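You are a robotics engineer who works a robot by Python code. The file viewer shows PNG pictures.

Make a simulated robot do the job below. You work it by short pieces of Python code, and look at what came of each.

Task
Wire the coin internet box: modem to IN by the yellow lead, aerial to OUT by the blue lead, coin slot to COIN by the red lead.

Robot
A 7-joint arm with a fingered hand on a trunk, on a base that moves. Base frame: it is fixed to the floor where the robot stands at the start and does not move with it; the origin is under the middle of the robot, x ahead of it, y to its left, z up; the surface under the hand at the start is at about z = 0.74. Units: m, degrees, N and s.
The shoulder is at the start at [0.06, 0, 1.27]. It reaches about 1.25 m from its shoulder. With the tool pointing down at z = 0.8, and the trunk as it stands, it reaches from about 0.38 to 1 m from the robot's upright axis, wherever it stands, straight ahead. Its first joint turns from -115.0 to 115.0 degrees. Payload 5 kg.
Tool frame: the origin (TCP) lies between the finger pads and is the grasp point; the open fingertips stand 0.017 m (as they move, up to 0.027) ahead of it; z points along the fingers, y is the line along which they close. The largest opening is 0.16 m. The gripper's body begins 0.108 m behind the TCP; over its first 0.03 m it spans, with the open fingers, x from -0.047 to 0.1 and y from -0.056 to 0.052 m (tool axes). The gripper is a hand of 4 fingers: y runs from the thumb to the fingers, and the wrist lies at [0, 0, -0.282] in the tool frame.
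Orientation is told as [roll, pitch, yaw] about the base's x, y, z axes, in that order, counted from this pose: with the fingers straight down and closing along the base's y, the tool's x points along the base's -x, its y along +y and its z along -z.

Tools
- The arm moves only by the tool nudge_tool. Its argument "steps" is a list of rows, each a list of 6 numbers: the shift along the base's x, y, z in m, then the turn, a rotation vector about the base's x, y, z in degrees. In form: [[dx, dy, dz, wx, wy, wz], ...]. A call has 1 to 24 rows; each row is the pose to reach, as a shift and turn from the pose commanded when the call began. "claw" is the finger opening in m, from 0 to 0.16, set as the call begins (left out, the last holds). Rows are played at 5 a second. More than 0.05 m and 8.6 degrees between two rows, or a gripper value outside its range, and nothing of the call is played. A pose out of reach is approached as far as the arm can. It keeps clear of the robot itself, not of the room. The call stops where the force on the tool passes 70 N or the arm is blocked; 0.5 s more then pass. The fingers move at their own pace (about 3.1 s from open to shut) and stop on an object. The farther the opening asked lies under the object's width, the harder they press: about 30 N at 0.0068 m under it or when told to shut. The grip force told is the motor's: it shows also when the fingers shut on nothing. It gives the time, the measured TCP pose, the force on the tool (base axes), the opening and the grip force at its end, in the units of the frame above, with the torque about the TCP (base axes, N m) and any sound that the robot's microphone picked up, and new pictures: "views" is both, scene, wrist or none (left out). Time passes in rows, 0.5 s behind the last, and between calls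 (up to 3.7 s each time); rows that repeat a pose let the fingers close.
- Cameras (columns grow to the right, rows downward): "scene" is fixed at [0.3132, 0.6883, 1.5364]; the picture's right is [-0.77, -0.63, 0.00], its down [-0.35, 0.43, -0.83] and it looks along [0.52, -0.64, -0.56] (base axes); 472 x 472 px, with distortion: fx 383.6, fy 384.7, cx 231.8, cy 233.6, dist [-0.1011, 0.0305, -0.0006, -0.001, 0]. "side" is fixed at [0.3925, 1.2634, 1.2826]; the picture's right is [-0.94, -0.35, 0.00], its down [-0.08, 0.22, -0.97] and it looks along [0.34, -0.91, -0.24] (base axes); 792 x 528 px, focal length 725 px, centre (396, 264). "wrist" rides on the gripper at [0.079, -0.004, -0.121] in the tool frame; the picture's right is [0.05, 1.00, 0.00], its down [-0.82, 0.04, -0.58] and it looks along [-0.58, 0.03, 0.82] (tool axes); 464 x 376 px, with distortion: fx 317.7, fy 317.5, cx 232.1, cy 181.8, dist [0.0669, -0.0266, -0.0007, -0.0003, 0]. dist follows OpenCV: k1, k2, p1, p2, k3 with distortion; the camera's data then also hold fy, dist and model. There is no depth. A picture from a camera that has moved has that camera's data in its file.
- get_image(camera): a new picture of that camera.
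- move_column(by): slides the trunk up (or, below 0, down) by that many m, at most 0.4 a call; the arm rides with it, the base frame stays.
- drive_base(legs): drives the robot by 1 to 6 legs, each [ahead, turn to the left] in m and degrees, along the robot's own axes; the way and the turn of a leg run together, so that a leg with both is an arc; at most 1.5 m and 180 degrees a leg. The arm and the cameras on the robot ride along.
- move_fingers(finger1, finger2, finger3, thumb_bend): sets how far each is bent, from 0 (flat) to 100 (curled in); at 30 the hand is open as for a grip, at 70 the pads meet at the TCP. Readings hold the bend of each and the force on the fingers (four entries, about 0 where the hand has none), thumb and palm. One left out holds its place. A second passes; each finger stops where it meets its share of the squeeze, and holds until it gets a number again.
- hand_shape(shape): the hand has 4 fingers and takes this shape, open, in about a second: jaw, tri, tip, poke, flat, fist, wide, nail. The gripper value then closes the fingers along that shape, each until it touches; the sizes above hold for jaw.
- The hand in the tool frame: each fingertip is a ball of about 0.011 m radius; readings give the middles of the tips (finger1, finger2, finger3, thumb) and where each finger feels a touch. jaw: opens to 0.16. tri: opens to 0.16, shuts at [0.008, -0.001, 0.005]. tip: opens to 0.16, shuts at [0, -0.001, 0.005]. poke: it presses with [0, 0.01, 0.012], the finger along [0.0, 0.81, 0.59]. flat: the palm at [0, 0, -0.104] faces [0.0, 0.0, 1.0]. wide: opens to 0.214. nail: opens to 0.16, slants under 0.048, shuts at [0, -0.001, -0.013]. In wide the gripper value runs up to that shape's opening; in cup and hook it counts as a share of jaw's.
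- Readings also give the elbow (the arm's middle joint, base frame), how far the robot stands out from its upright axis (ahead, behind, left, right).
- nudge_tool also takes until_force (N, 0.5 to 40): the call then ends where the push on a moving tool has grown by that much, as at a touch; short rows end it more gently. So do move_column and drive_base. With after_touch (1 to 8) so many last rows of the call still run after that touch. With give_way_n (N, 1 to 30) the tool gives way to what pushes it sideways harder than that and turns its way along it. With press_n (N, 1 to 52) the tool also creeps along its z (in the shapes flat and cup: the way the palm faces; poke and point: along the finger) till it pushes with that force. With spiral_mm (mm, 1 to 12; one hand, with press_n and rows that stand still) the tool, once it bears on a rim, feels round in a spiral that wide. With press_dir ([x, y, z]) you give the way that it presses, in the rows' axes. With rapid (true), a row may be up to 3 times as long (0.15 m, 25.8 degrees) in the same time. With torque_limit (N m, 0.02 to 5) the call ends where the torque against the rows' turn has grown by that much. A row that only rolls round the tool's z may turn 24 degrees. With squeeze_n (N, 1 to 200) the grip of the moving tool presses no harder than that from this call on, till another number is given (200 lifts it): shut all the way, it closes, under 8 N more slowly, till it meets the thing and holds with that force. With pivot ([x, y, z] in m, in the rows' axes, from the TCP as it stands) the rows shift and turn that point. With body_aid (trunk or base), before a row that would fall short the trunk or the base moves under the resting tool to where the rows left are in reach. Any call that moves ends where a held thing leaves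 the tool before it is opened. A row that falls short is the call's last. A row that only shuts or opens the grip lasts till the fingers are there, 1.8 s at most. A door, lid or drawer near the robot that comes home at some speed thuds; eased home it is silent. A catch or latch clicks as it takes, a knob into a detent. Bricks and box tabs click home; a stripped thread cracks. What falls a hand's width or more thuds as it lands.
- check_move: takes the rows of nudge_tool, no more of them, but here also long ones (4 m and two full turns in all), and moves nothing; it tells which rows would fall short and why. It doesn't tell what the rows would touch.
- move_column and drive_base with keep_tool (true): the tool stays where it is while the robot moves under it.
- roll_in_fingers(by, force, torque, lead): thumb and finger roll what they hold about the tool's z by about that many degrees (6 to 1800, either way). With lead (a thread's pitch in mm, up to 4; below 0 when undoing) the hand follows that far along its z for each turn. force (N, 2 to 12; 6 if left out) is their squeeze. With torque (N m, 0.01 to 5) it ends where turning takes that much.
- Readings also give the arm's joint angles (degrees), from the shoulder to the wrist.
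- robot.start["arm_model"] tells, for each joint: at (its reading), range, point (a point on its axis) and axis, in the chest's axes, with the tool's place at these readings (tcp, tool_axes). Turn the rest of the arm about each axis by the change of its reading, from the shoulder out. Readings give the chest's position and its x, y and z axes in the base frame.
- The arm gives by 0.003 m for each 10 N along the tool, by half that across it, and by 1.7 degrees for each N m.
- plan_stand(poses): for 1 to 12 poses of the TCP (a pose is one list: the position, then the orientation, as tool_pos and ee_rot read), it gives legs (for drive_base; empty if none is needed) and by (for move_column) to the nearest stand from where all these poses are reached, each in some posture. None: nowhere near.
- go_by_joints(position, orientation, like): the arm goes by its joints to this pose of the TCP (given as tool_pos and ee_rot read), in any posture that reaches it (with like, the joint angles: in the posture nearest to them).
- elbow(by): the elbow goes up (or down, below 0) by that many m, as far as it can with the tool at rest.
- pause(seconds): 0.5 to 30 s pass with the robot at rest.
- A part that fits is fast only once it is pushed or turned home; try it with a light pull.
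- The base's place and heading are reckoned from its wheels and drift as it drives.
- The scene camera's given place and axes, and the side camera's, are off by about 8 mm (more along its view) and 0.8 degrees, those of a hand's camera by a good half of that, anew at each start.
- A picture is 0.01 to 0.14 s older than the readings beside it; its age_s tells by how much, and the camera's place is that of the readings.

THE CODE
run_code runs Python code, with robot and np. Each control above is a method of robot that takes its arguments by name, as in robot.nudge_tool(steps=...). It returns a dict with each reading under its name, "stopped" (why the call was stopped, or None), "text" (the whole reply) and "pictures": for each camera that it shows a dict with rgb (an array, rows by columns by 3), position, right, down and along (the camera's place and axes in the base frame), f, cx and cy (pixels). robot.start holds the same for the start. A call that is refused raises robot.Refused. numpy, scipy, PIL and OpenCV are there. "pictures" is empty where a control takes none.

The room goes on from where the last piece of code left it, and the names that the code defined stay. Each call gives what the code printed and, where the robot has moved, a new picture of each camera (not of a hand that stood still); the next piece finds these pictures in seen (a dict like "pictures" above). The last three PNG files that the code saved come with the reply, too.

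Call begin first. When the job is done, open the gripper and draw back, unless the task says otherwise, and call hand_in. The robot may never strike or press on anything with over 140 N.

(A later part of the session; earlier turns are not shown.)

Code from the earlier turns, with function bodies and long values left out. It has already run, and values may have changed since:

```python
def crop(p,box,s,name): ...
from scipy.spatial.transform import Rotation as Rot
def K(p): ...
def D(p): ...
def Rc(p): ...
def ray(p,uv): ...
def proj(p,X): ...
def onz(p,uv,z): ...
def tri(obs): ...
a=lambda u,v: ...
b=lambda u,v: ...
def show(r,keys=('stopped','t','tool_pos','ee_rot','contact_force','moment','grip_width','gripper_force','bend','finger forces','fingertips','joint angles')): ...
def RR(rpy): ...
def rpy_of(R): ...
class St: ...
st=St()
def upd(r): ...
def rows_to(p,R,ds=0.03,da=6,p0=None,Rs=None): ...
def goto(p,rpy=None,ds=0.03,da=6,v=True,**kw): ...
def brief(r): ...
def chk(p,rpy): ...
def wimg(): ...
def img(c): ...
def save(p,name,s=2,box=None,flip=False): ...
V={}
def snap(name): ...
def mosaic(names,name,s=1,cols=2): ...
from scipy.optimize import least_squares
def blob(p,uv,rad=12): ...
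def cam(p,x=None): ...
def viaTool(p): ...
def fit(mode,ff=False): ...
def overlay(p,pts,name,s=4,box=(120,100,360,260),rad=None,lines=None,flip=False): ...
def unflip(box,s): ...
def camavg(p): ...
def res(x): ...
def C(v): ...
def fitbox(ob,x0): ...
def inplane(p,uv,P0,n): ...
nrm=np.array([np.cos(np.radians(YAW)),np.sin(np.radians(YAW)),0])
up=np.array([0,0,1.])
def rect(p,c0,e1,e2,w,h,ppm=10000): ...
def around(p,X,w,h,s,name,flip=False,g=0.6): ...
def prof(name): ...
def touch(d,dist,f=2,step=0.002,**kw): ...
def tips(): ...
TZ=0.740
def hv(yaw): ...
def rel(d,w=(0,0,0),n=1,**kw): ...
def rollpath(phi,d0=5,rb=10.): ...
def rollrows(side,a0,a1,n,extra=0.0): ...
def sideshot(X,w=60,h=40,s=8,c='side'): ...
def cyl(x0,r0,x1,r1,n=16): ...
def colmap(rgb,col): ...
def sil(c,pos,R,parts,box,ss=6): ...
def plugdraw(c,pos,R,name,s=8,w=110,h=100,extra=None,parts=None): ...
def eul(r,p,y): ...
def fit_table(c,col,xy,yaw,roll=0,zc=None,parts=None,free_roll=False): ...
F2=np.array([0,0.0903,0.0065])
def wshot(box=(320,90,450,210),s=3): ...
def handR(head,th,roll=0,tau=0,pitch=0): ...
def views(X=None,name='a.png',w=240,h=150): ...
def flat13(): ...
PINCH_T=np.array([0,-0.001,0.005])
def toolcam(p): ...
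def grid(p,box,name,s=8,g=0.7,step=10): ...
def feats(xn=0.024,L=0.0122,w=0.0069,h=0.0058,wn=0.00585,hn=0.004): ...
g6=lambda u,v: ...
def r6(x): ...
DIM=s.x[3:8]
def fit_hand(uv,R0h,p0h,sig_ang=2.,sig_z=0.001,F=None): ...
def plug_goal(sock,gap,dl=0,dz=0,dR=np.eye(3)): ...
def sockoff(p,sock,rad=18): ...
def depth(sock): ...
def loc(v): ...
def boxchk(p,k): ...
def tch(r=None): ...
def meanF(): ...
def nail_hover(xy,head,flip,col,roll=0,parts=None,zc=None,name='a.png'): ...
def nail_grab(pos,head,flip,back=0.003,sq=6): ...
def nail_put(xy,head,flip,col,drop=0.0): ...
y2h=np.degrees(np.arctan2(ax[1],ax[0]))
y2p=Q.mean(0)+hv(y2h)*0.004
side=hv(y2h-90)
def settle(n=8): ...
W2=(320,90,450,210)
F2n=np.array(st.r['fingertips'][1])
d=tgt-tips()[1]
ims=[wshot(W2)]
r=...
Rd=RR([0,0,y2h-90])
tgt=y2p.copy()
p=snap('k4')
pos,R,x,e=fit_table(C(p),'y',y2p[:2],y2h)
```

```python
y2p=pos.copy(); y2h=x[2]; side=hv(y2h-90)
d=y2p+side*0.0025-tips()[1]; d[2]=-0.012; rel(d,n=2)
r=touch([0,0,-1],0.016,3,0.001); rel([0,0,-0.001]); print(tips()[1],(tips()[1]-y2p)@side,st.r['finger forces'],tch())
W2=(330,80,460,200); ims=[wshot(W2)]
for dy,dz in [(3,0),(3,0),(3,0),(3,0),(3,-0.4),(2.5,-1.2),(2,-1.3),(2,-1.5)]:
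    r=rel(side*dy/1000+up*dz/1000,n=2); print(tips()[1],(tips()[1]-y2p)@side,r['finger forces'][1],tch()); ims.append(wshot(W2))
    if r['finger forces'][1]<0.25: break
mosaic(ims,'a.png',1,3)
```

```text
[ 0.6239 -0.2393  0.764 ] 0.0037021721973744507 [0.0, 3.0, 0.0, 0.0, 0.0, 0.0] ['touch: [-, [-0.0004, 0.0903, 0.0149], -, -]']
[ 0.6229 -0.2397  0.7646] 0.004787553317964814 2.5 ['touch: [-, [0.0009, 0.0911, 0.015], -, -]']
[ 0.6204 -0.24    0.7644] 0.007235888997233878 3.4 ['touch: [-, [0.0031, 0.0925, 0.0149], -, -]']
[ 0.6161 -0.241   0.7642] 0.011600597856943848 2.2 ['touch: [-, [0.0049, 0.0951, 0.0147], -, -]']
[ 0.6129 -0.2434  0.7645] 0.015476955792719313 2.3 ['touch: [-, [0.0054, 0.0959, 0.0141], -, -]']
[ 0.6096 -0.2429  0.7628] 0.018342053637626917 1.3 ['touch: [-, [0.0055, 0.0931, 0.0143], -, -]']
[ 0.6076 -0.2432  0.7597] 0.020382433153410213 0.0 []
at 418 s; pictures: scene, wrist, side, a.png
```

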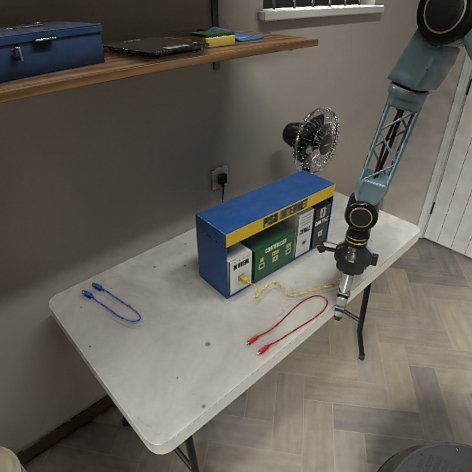

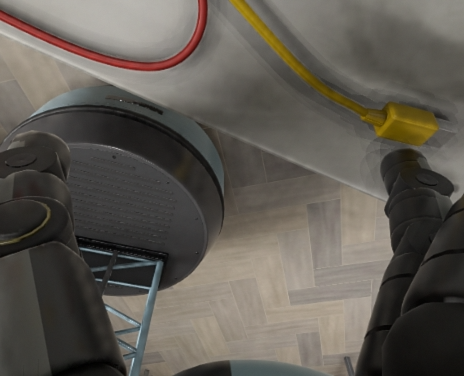

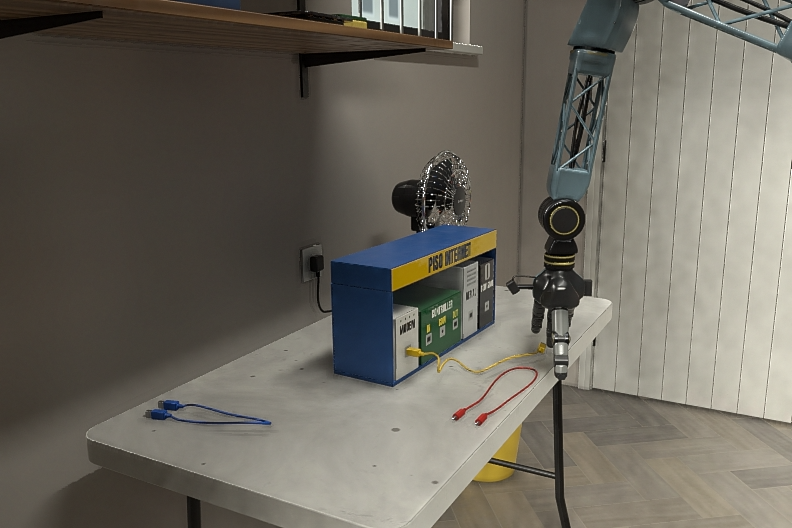

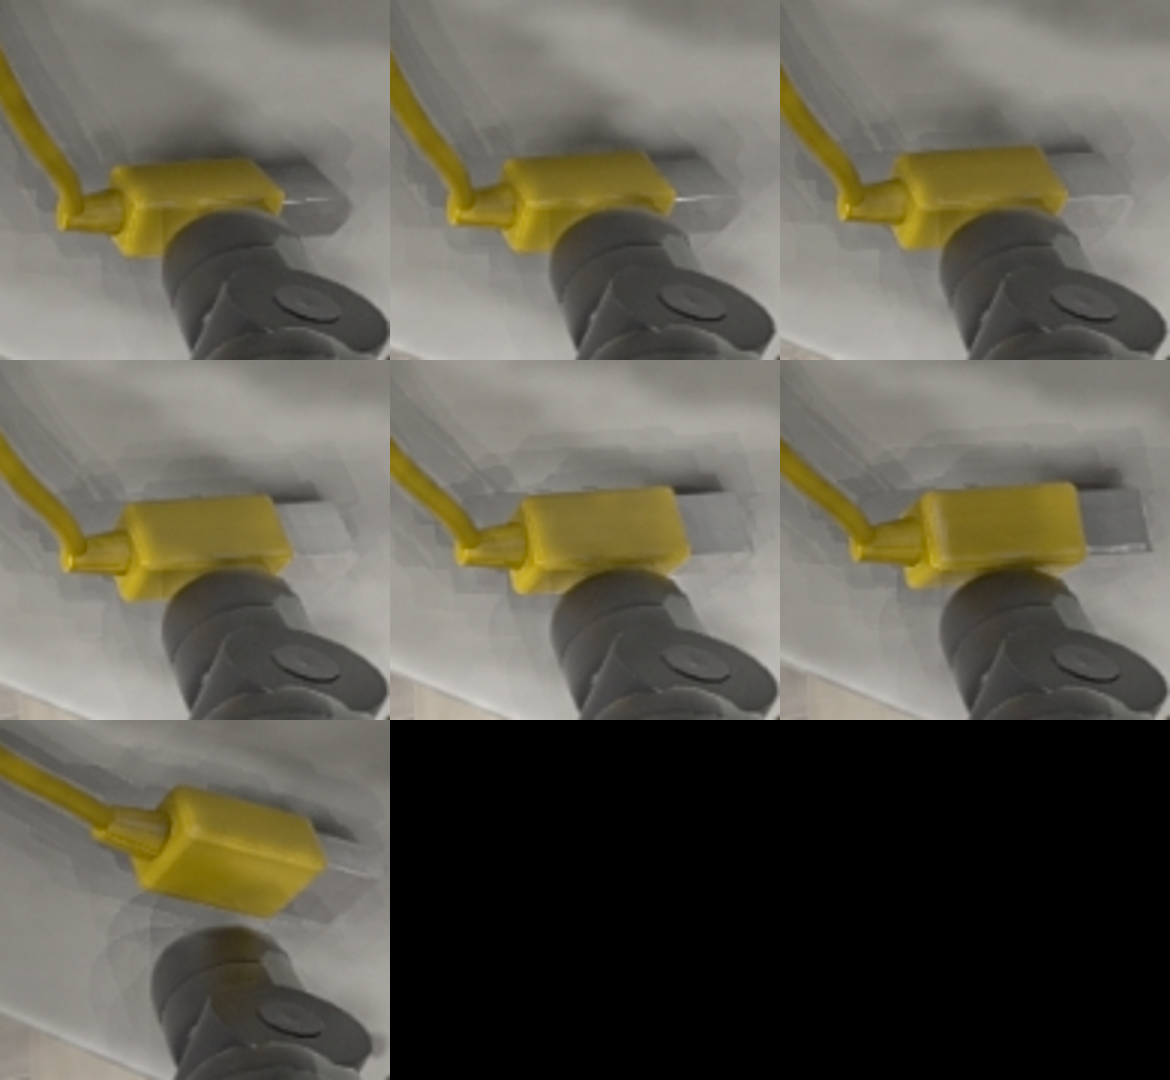

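```python
rel([0,0,0.05],n=3); upd(robot.nudge_tool(steps=[[0]*6]*8,claw=0.05))
goto([0.61,-0.21,0.85],[0,0,150],v=False)
goto(np.array([0.625,-0.235,0.80]),handR(-85,50,0,-3)); p=snap('k5'); grid(p,(170,120,300,260),'a.png',7)
for rl in (0,90):
    pos,R,x,e=fit_table(C(p),'y',[0.625,-0.24],-90,roll=rl); print(rl,pos,x,e)
```

```text
stopped: None | t: 428.8 | tool_pos: [0.6242, -0.2343, 0.8013] | ee_rot: [3.5, 49.9, 95.0] | contact_force: [0.3, -0.4, 0.2] | grip_width: 0.0502 | gripper_force: 0.1 | joint angles: [-44.5, 91.7, -55.5, 108.3, 45.4, 18.7, 158.2] | elbow: [0.4385, 0.3225, 1.2346]
0 [ 0.6265 -0.2373  0.747 ] [ 626.4853 -237.2912  -87.3058] 256.97186279296875
90 [ 0.6261 -0.2376  0.746 ] [ 626.1242 -237.5996  -88.5573] 162.4569549560547
at 429 s; pictures: scene, wrist, side, a.png
```

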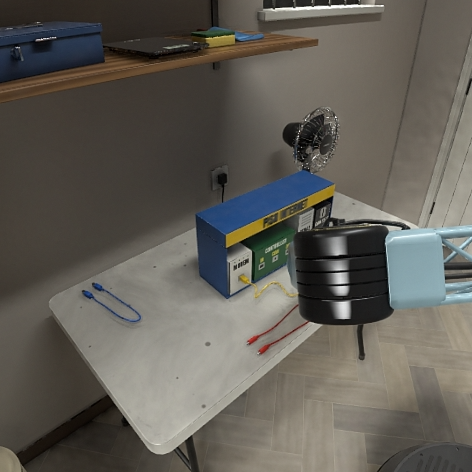

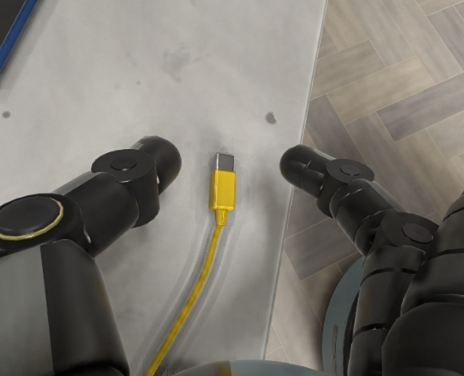

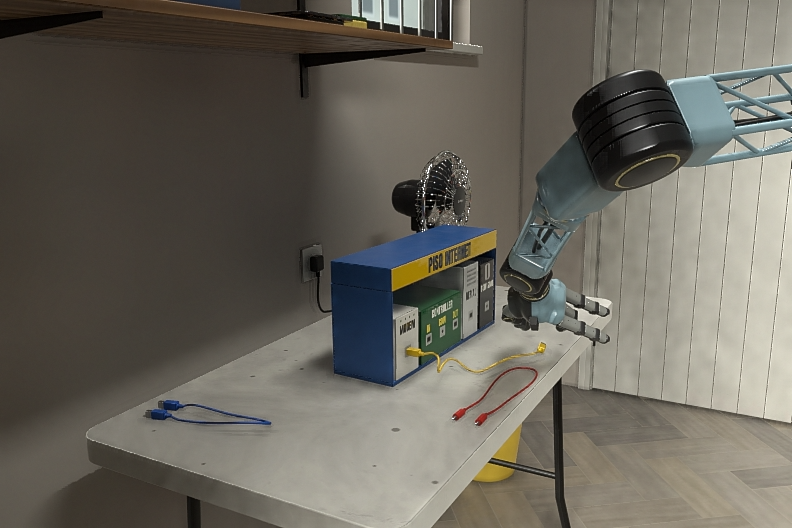

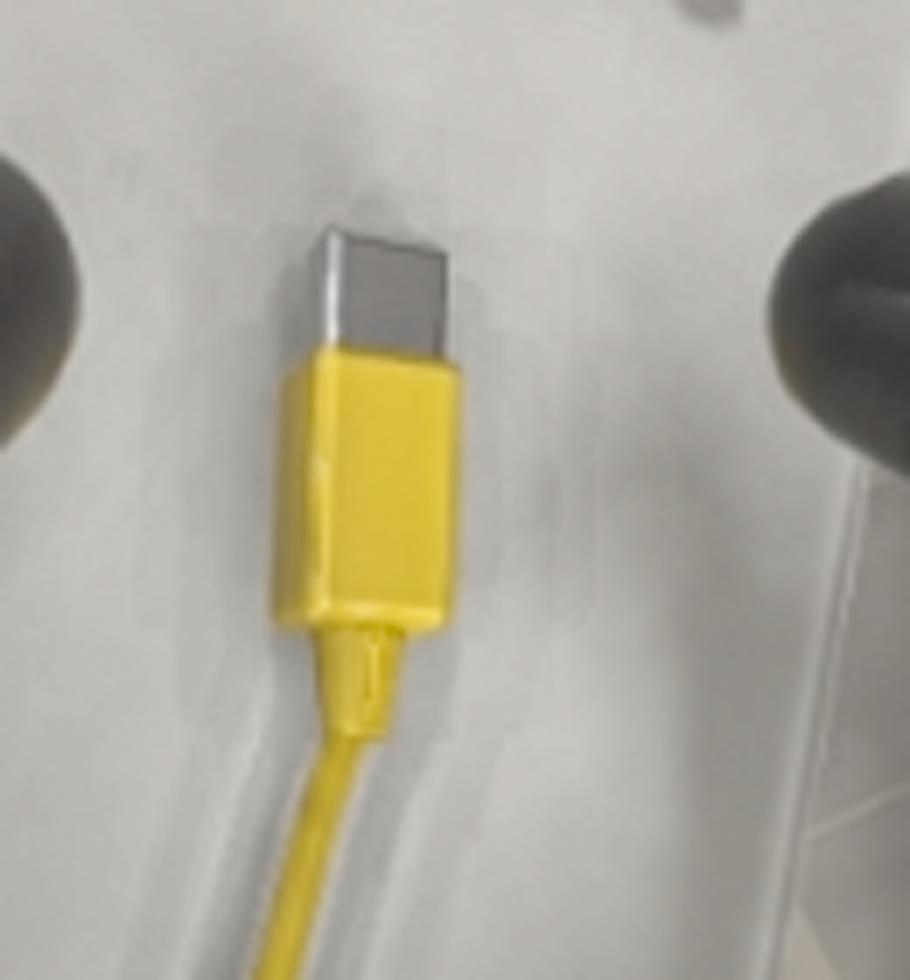

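```python
y2p=pos.copy(); y2h=-88.5
goto([0.58,-0.24,0.93],handR(-75,60,0,-3),v=False)
Rg=handR(-78,68,0,-3)
r=upd(robot.go_by_joints(position=[0.57,-0.24,0.93],orientation=list(rpy_of(Rg)),like=[-2,70,-5,120,70,-70,103])); brief(r)
upd(robot.nudge_tool(steps=[[0]*6]*3,claw=0.034))
g=y2p-hv(y2h)*0.007; g[2]=TZ+0.013
goto(g-Rg@PINCH_T+[0,0,0.08],Rg,v=False)
goto(g-Rg@PINCH_T+[0,0,0.025],Rg,ds=0.02); p=snap('k6'); grid(p,(170,120,300,260),'a.png',7)
pos,R,x,e=fit_table(C(p),'y',y2p[:2],y2h,roll=112,free_roll=True); print(pos,x,e); plugdraw(C(p),pos,R,'b.png')
```

```text
stopped: None | t: 435.4 | tool_pos: [0.5698, -0.2404, 0.931] | ee_rot: [2.8, 68.1, 102.0] | contact_force: [-0.2, 0.4, 0.1] | grip_width: 0.0502 | gripper_force: 0.1 | joint angles: [-0.3, 58.8, 2.0, 124.1, 81.4, -70.1, 91.7] | elbow: [0.5079, 0.0031, 1.5]
stopped: None | t: 439.3 | tool_pos: [0.6272, -0.2291, 0.7786] | ee_rot: [3.0, 68.5, 101.8] | contact_force: [-0.4, 0.4, 0.4] | grip_width: 0.0357 | gripper_force: 0.1 | joint angles: [-1.5, 77.3, 1.9, 104.2, 83.0, -70.4, 90.1] | elbow: [0.5539, 0.0127, 1.3435]
[ 0.6269 -0.2381  0.7476] [ 626.8929 -238.1468  -88.5006  104.8116] 138.00535583496094
at 440 s; pictures: scene, wrist, side, a.png, b.png
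```

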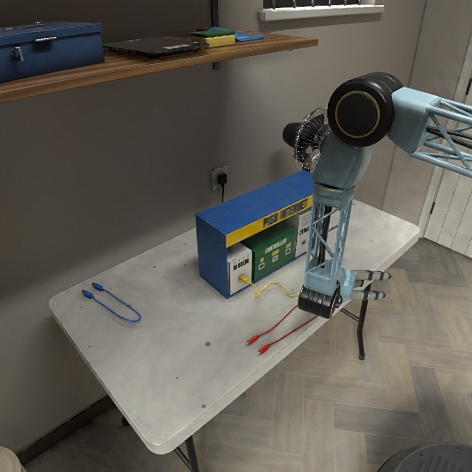

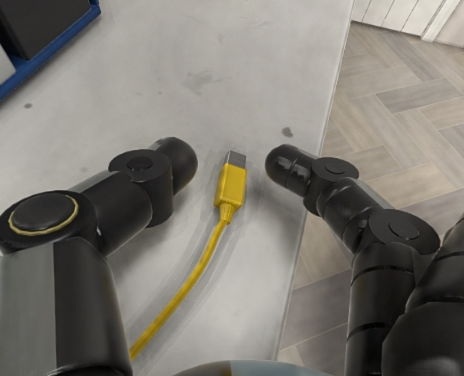

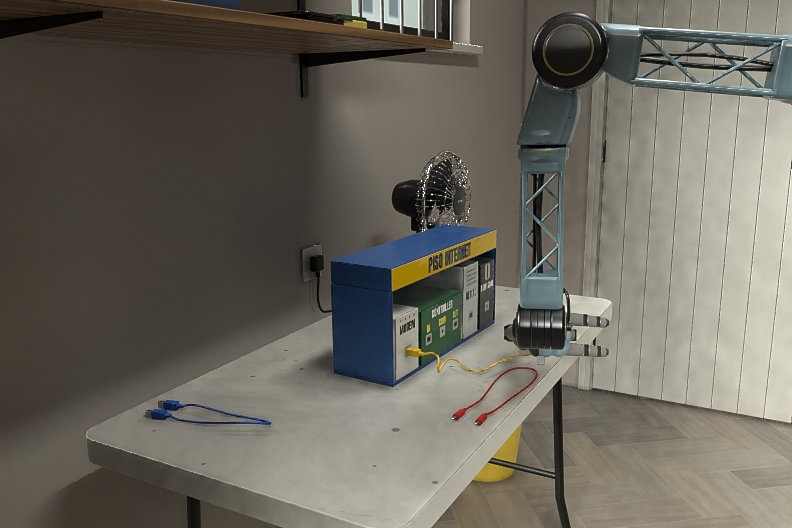

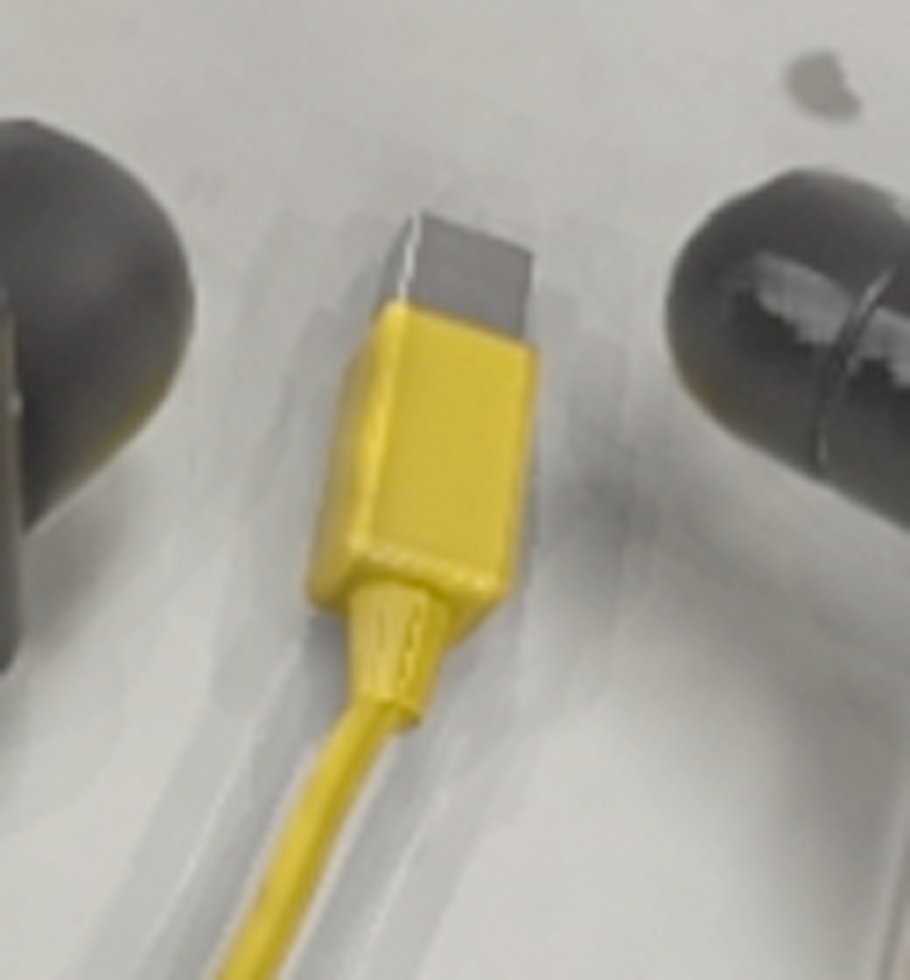

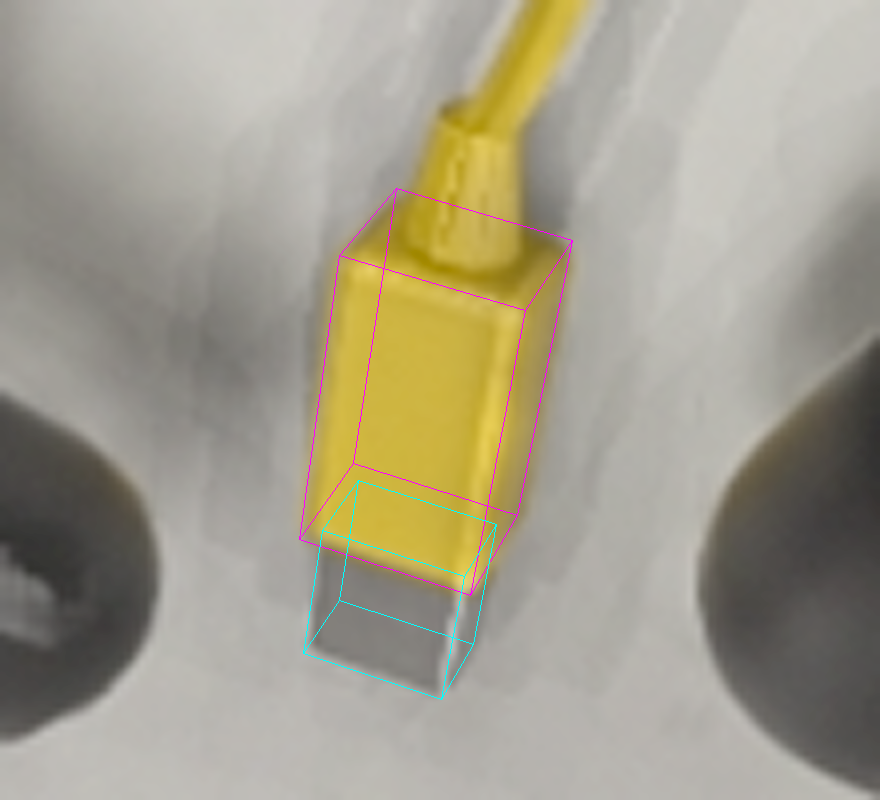

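```python
y2p=pos.copy(); y2h=x[2]
Rg=handR(-84,68,4,-3); g=y2p-hv(y2h)*0.007; g[2]=TZ+0.013
goto(g-Rg@PINCH_T+[0,0,0.010],Rg,ds=0.01,v=False)
r=touch([0,0,-1],0.016,2,0.001); print(r['finger forces'],r['contact_force'],tch()); print(tips())
Rw=eul(0,0,y2h); print(Rw.T@(tips()[1]-y2p),Rw.T@(tips()[3]-y2p))
p=snap('k7'); grid(p,(160,100,310,230),'a.png',6)
```

```text
[0.0, 1.2, 0.1, 0.0, 0.1, 0.0] [-1.2, 0.5, 0.9] ['touch: [-, [-0.0069, 0.0262, 0.0176], -, -]', 'stopped in row 13: the force on the tool changed by as much as was asked; the commanded po']
[[ 0.4988 -0.2317  0.7812]
 [ 0.5982 -0.2343  0.7502]
 [ 0.5012 -0.2091  0.725 ]
 [ 0.6545 -0.2291  0.7525]]
[-0.0046 -0.0286  0.0026] [-0.0083  0.0278  0.005 ]
at 444 s; pictures: scene, wrist, side, a.png
```

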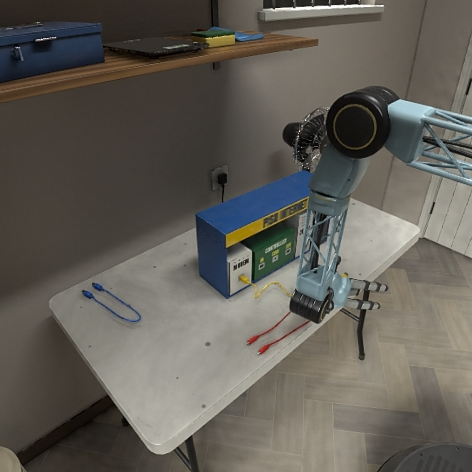

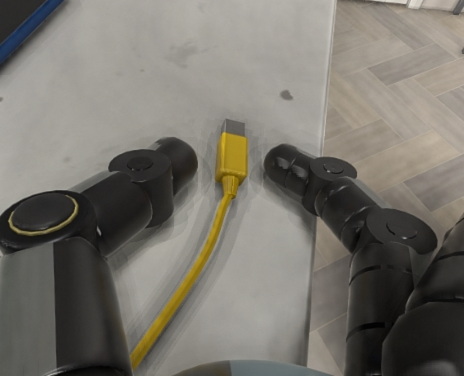

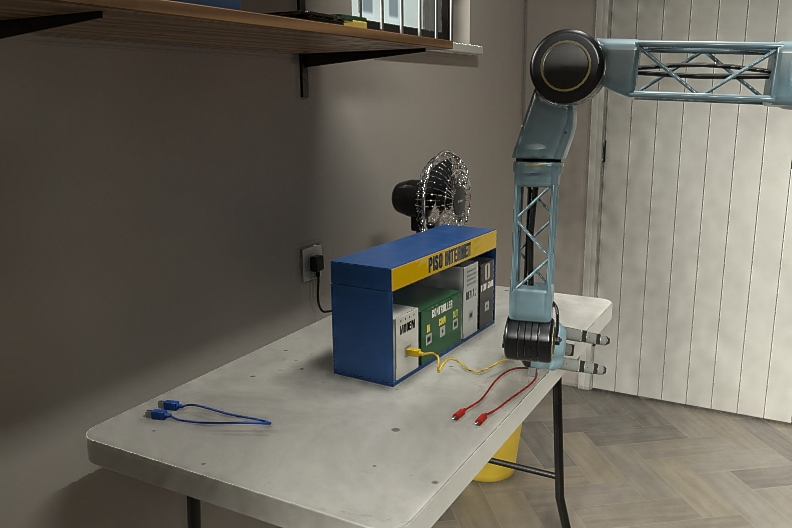

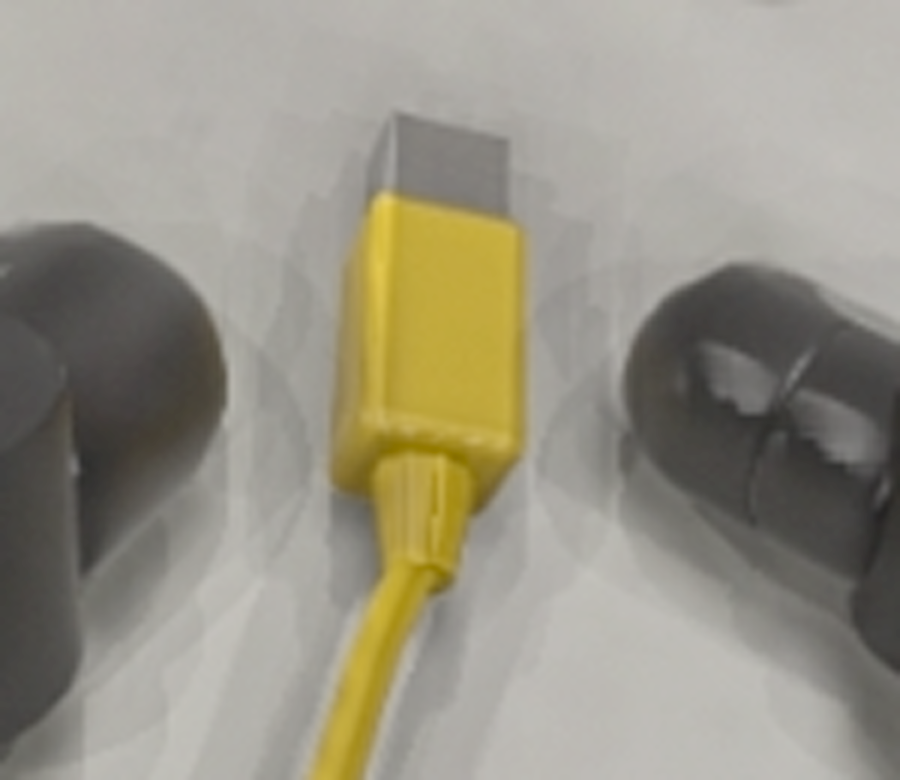

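```python
rel(-hv(y2h)*0.0008)
r=upd(robot.nudge_tool(steps=[[0]*6]*9,claw=0.0,squeeze_n=6,press_n=1.5,press_dir=[0,0,-1])); show(r); print(tch()); print(tips()); Rclose=st.R.copy()
p=snap('k8'); G=grid(p,(190,110,275,215),'a.png',9)
```

```text
stopped: None | t: 448.3 | tool_pos: [0.6255, -0.2255, 0.7533] | ee_rot: [-7.4, 67.7, 86.4] | contact_force: [1.2, -0.4, 2.3] | moment: [0.0, 0.03, -0.01] | grip_width: 0.0119 | gripper_force: 6.2 | bend: [24.0, 68.0, 27.0, 66.0] | finger forces: [0.0, 6.6, 0.0, 0.1, 5.7, 0.0] | fingertips: [[0.0304, 0.098, 0.0041], [-0.0004, 0.0142, 0.0056], [-0.0297, 0.0953, 0.0044], [-0.0005, -0.0188, 0.0031]] | joint angles: [-0.6, 80.1, 3.3, 99.5, 86.9, -71.1, 92.5]
['mean force: [0.16, -0.4, 2.11]', 'touch: [-, [-0.0015, 0.0082, 0.0069], -, [-0.0012, -0.0087, 0.0037]]']
[[ 0.5273 -0.2464  0.7751]
 [ 0.6117 -0.2313  0.7501]
 [ 0.5315 -0.2237  0.7195]
 [ 0.6445 -0.2271  0.7526]]
at 449 s; pictures: scene, wrist, side, a.png
```

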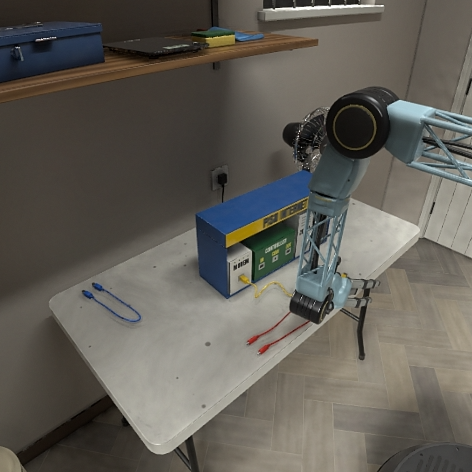

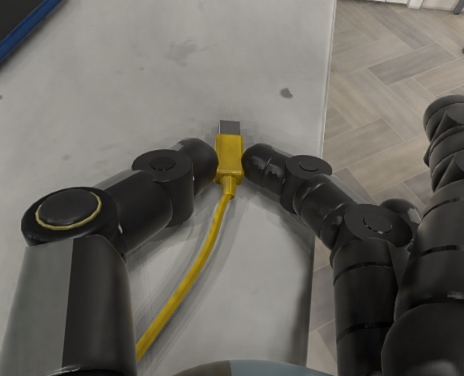

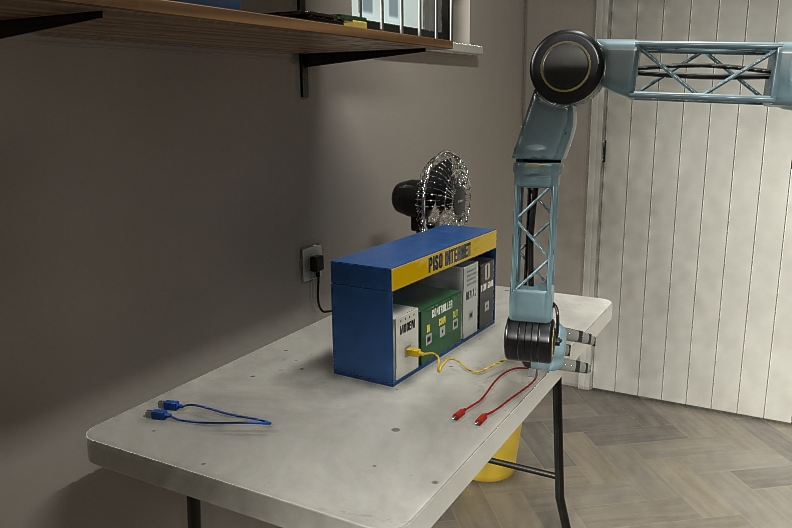

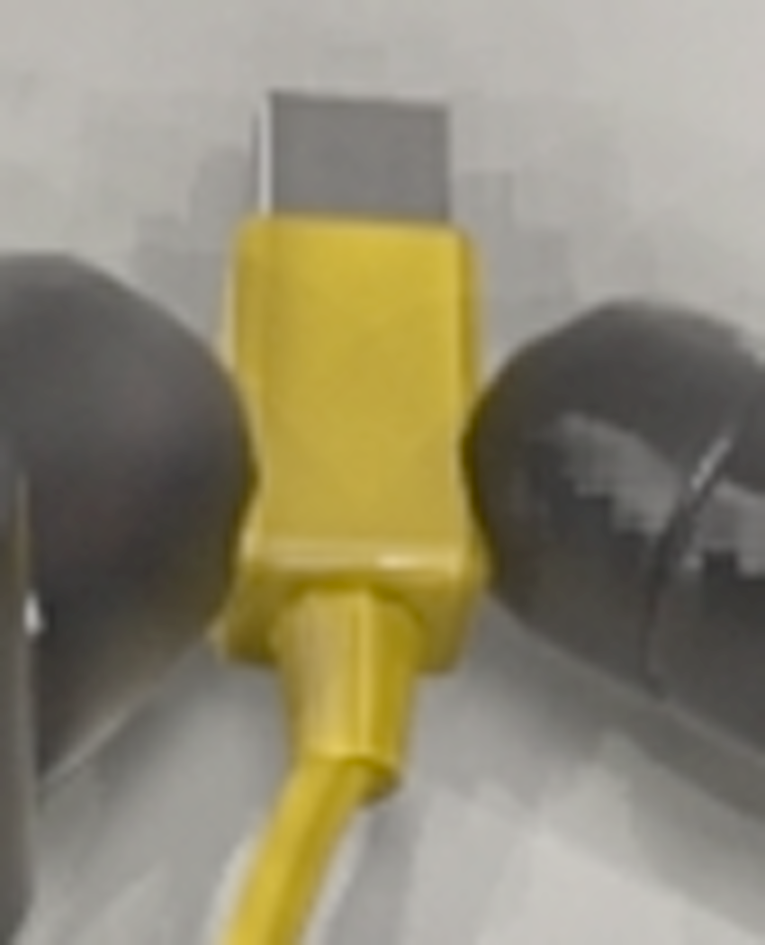

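```python
r=rel([0,0,0.012],n=4); r=upd(robot.nudge_tool(steps=[[0]*6]*8,claw=0.0,squeeze_n=16)); print(r['grip_width'],r['finger forces'],tch())
flat13(); rel([0,0,0.04],n=4)
p=snap('k9'); G=grid(p,(190,110,275,215),'a.png',9); print(st.r['finger forces'],tch())
```

```text
0.0113 [0.1, 14.3, 0.0, 0.0, 14.3, 0.1] ['mean force: [-0.16, -0.01, -0.08]', 'touch: [-, [0.0008, 0.0055, 0.0046], -, [-0.0011, -0.0082, 0.0048]]']
[0.0, 14.2, 0.0, 0.0, 14.2, 0.0] ['mean force: [0.15, 0.41, -0.32]', 'touch: [-, [0.0, 0.0067, 0.0048], -, [0.0, -0.0092, 0.0048]]']
at 458 s; pictures: scene, wrist, side, a.png
```

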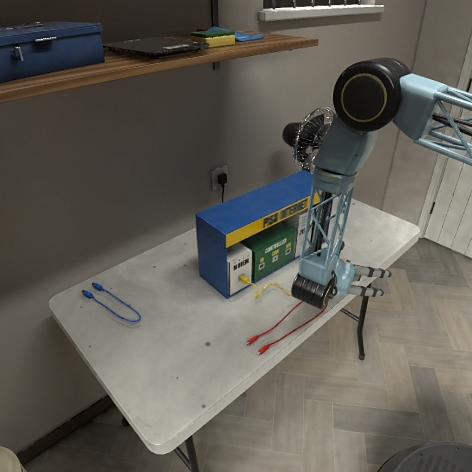

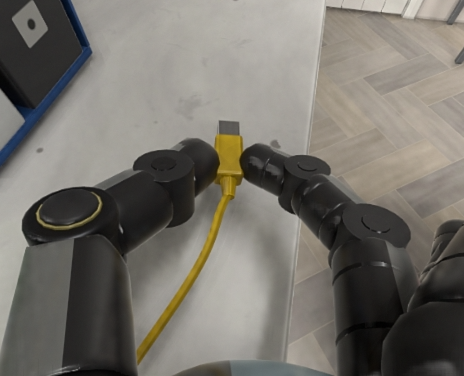

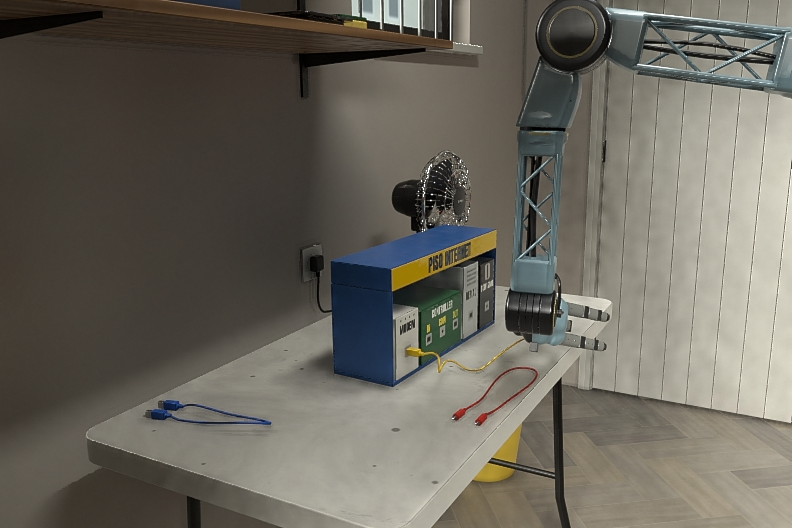

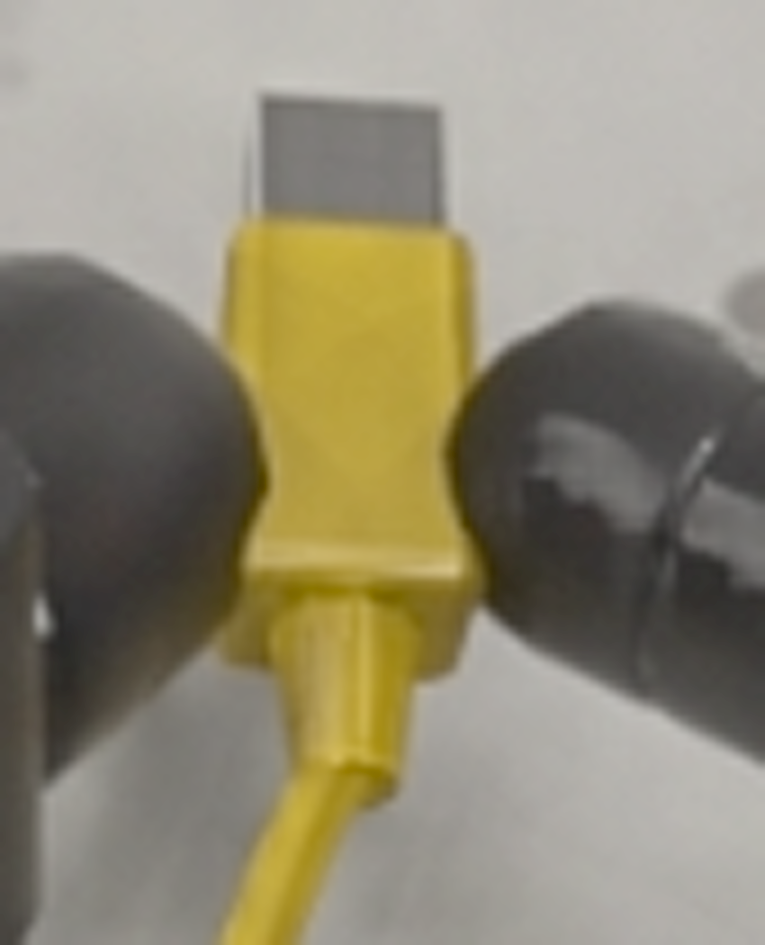

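```python
def fit_hand(uv,R0h,p0h,sig_roll=2.,sig_pitch=2.,sig_z=0.001,F=None):
    F=feats(*DIM) if F is None else F; tc=toolcam(V['s1']); ok=[i for i,q in enumerate(uv) if q is not None]; U=np.array([uv[i] for i in ok])
    def pose(x): return p0h+R0h@x[:3],R0h@eul(*x[3:6])
    def res(x):
        p_,R_=pose(x); return np.r_[(proj(tc,p_+F[ok]@R_.T)-U).ravel()/0.4,x[2]/sig_z,x[3]/sig_roll,x[4]/sig_pitch]
    s=least_squares(res,np.zeros(6),x_scale=[1e-3]*3+[1]*3); print('fit',s.x[:3]*1000,s.x[3:],np.abs(s.fun).max()); return pose(s.x)
R0h=Rclose.T@eul(0,0,-85); p0h=PINCH_T+R0h@np.array([0.007,0,-0.0042])
uv=[G(*q) for q in [(258,94),(440,105),(233,216),(475,230),(243,565),(487,578),(215,665),(455,683)]]
ph,Rh=fit_hand(uv,R0h,p0h,sig_roll=15); print(ph,Rh)
pg,Rt=plug_goal('in',0.03); print(pg,rpy_of(Rt)); print(chk(pg,rpy_of(Rt)))
Rmid=Rot.from_rotvec([0,0,np.radians(-30)]).as_matrix()@Rt
goto([0.65,-0.17,0.85],Rmid,ds=0.02,da=4,v=False)
goto(pg-nrm*0.05+[0,0,0.03],Rt,ds=0.02,da=4,v=False)
goto(pg,Rt,ds=0.01); p=snap('l1'); d=sockoff(p,'in'); views(np.array([0.72,-0.05,0.78]))
```

```text
fit [ 0.9458  0.7245 -1.1557] [ 8.5374 -1.0091  0.4262] 2.256839245133193
[-0.002  -0.0017  0.0144] [[ 0.391   0.0775  0.9171]
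 [-0.0387 -0.9942  0.1005]
 [ 0.9196 -0.0748 -0.3857]]
[ 0.7622 -0.0598  0.8065] [ 14.605   66.5096 179.9085]
every row is in reach
fingertips at the last pose, as now bent (base frame): [[0.735, -0.173, 0.851], [0.765, -0.074, 0.806], [0.712, -0.173, 0.796], [0.77, -0.043, 0.804]]
stopped: None | t: 464.6 | tool_pos: [0.7616, -0.0619, 0.8061] | ee_rot: [14.5, 66.3, -179.9] | contact_force: [-0.6, -0.9, -0.1] | grip_width: 0.1291 | gripper_force: 14.6 | joint angles: [-11.8, 74.0, -10.2, 117.0, 18.9, -73.3, 97.6] | elbow: [0.5429, 0.0922, 1.3688]
uv [224.7337  82.9584] pred [223.9084  84.8674] area 248.63888888888889 to go: gap,left,up (mm) [29.9883  1.4788  2.4369] plug rpy [-0.0235  0.4089  0.3001]
at 465 s; pictures: scene, wrist, side, a.png
```

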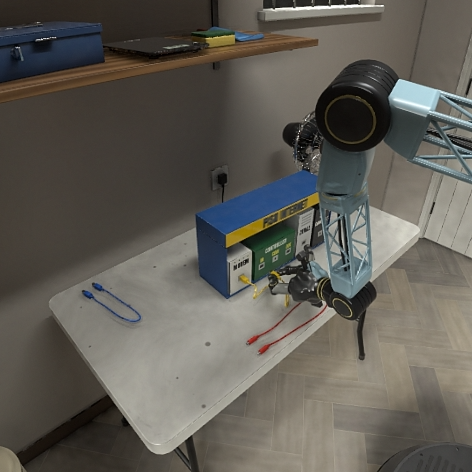

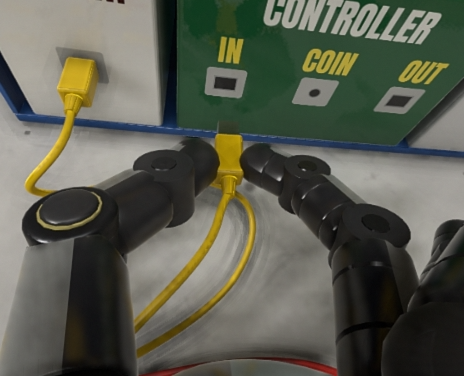

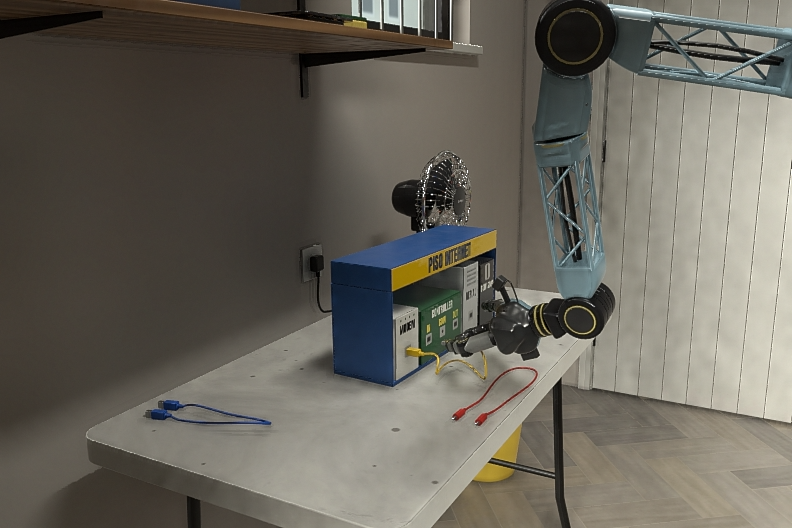

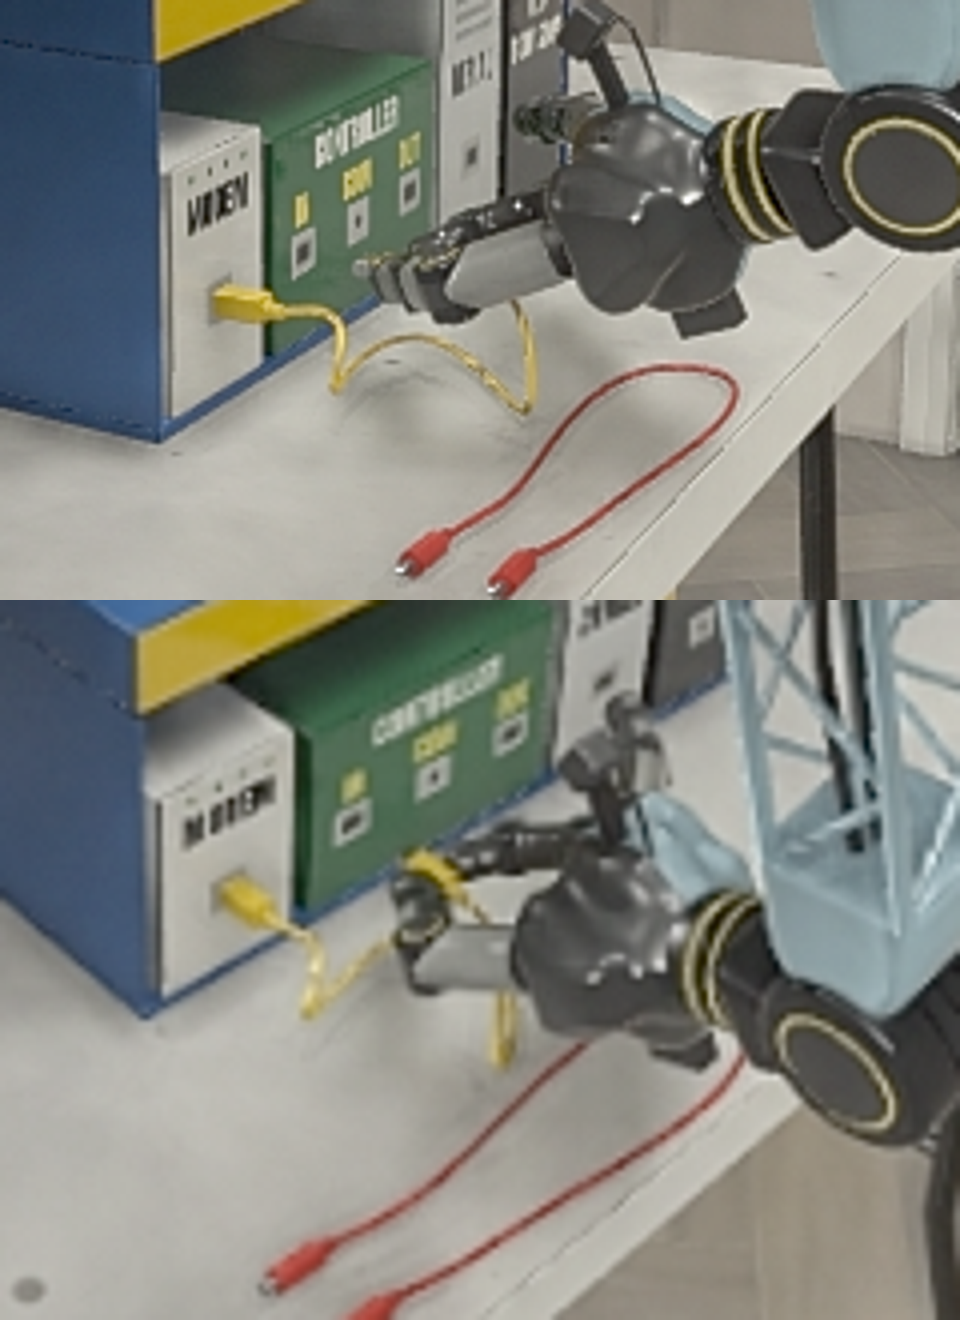

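```python
rel(d-nrm*0.016,n=3); p=snap('l2'); d=sockoff(p,'in')
rel(d*[1,1,0.6]-nrm*0.004,n=3); p=snap('l3'); grid(p,(170,80,310,200),'a.png',7); print(depth('in'))
```

```text
uv [226.2098 102.9618] pred [225.6803 105.0728] area 235.55555555555554 to go: gap,left,up (mm) [16.2146  0.3102 -0.3473] plug rpy [-0.0218  0.4045  0.2589]
[-3.1  0.7  1.4]
at 468 s; pictures: scene, wrist, side, a.png
```

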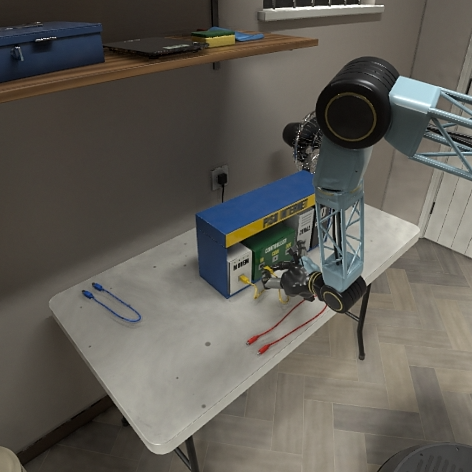

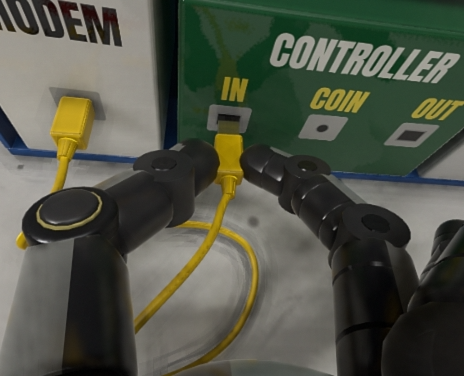

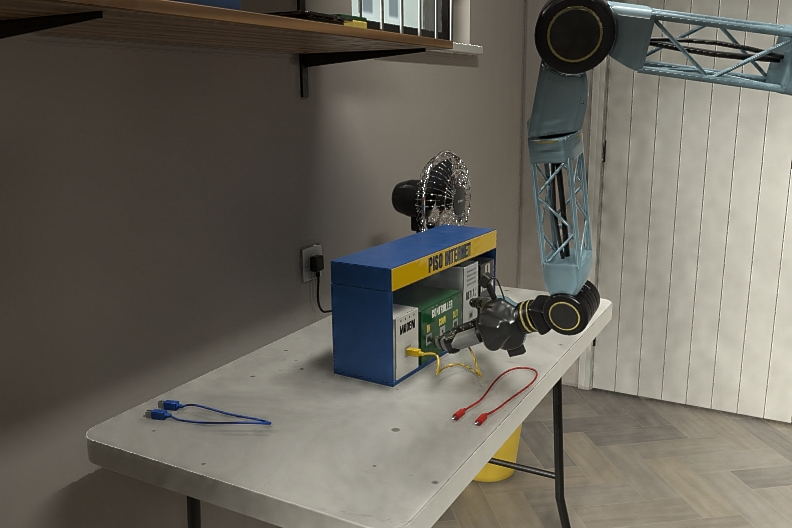

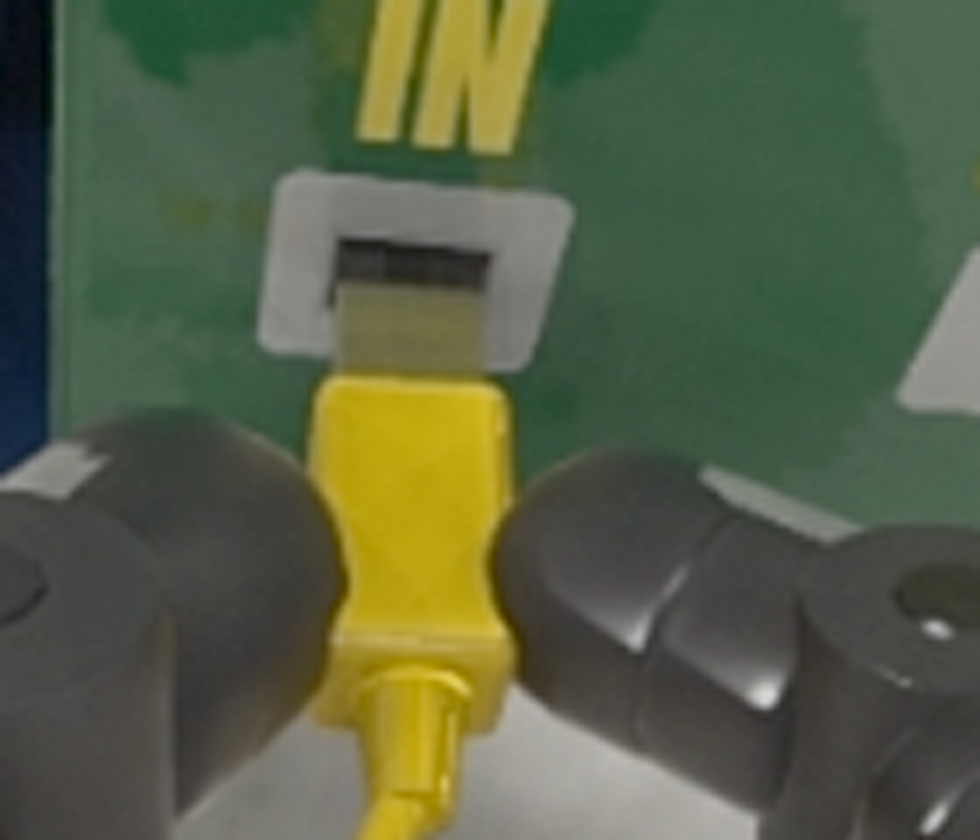

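```python
r=touch(nrm,0.016,3.5,0.001); print(depth('in'),loc(r['contact_force']),r['finger forces'],tch())
p=snap('l4'); print(depth('in'),tch()); grid(p,(170,80,310,200),'a.png',7)
```

```text
[ 3.5 -0.9  2.3] [-1.45 -0.39  0.4 ] [0.1, 13.9, 0.0, 0.1, 13.2, 0.0] ['touch: [-, [0.0002, 0.0054, 0.0061], -, [0.0004, -0.0099, 0.0028]]', 'stopped in row 11: the force on the tool changed by as much as was asked; the commanded po']
[ 3.5 -0.9  2.3] ['mean force: [-1.34, 0.06, -0.38]', 'touch: [-, [-0.0002, 0.0053, 0.005], -, [-0.0003, -0.0101, 0.0027]]']
at 471 s; pictures: scene, wrist, side, a.png
```

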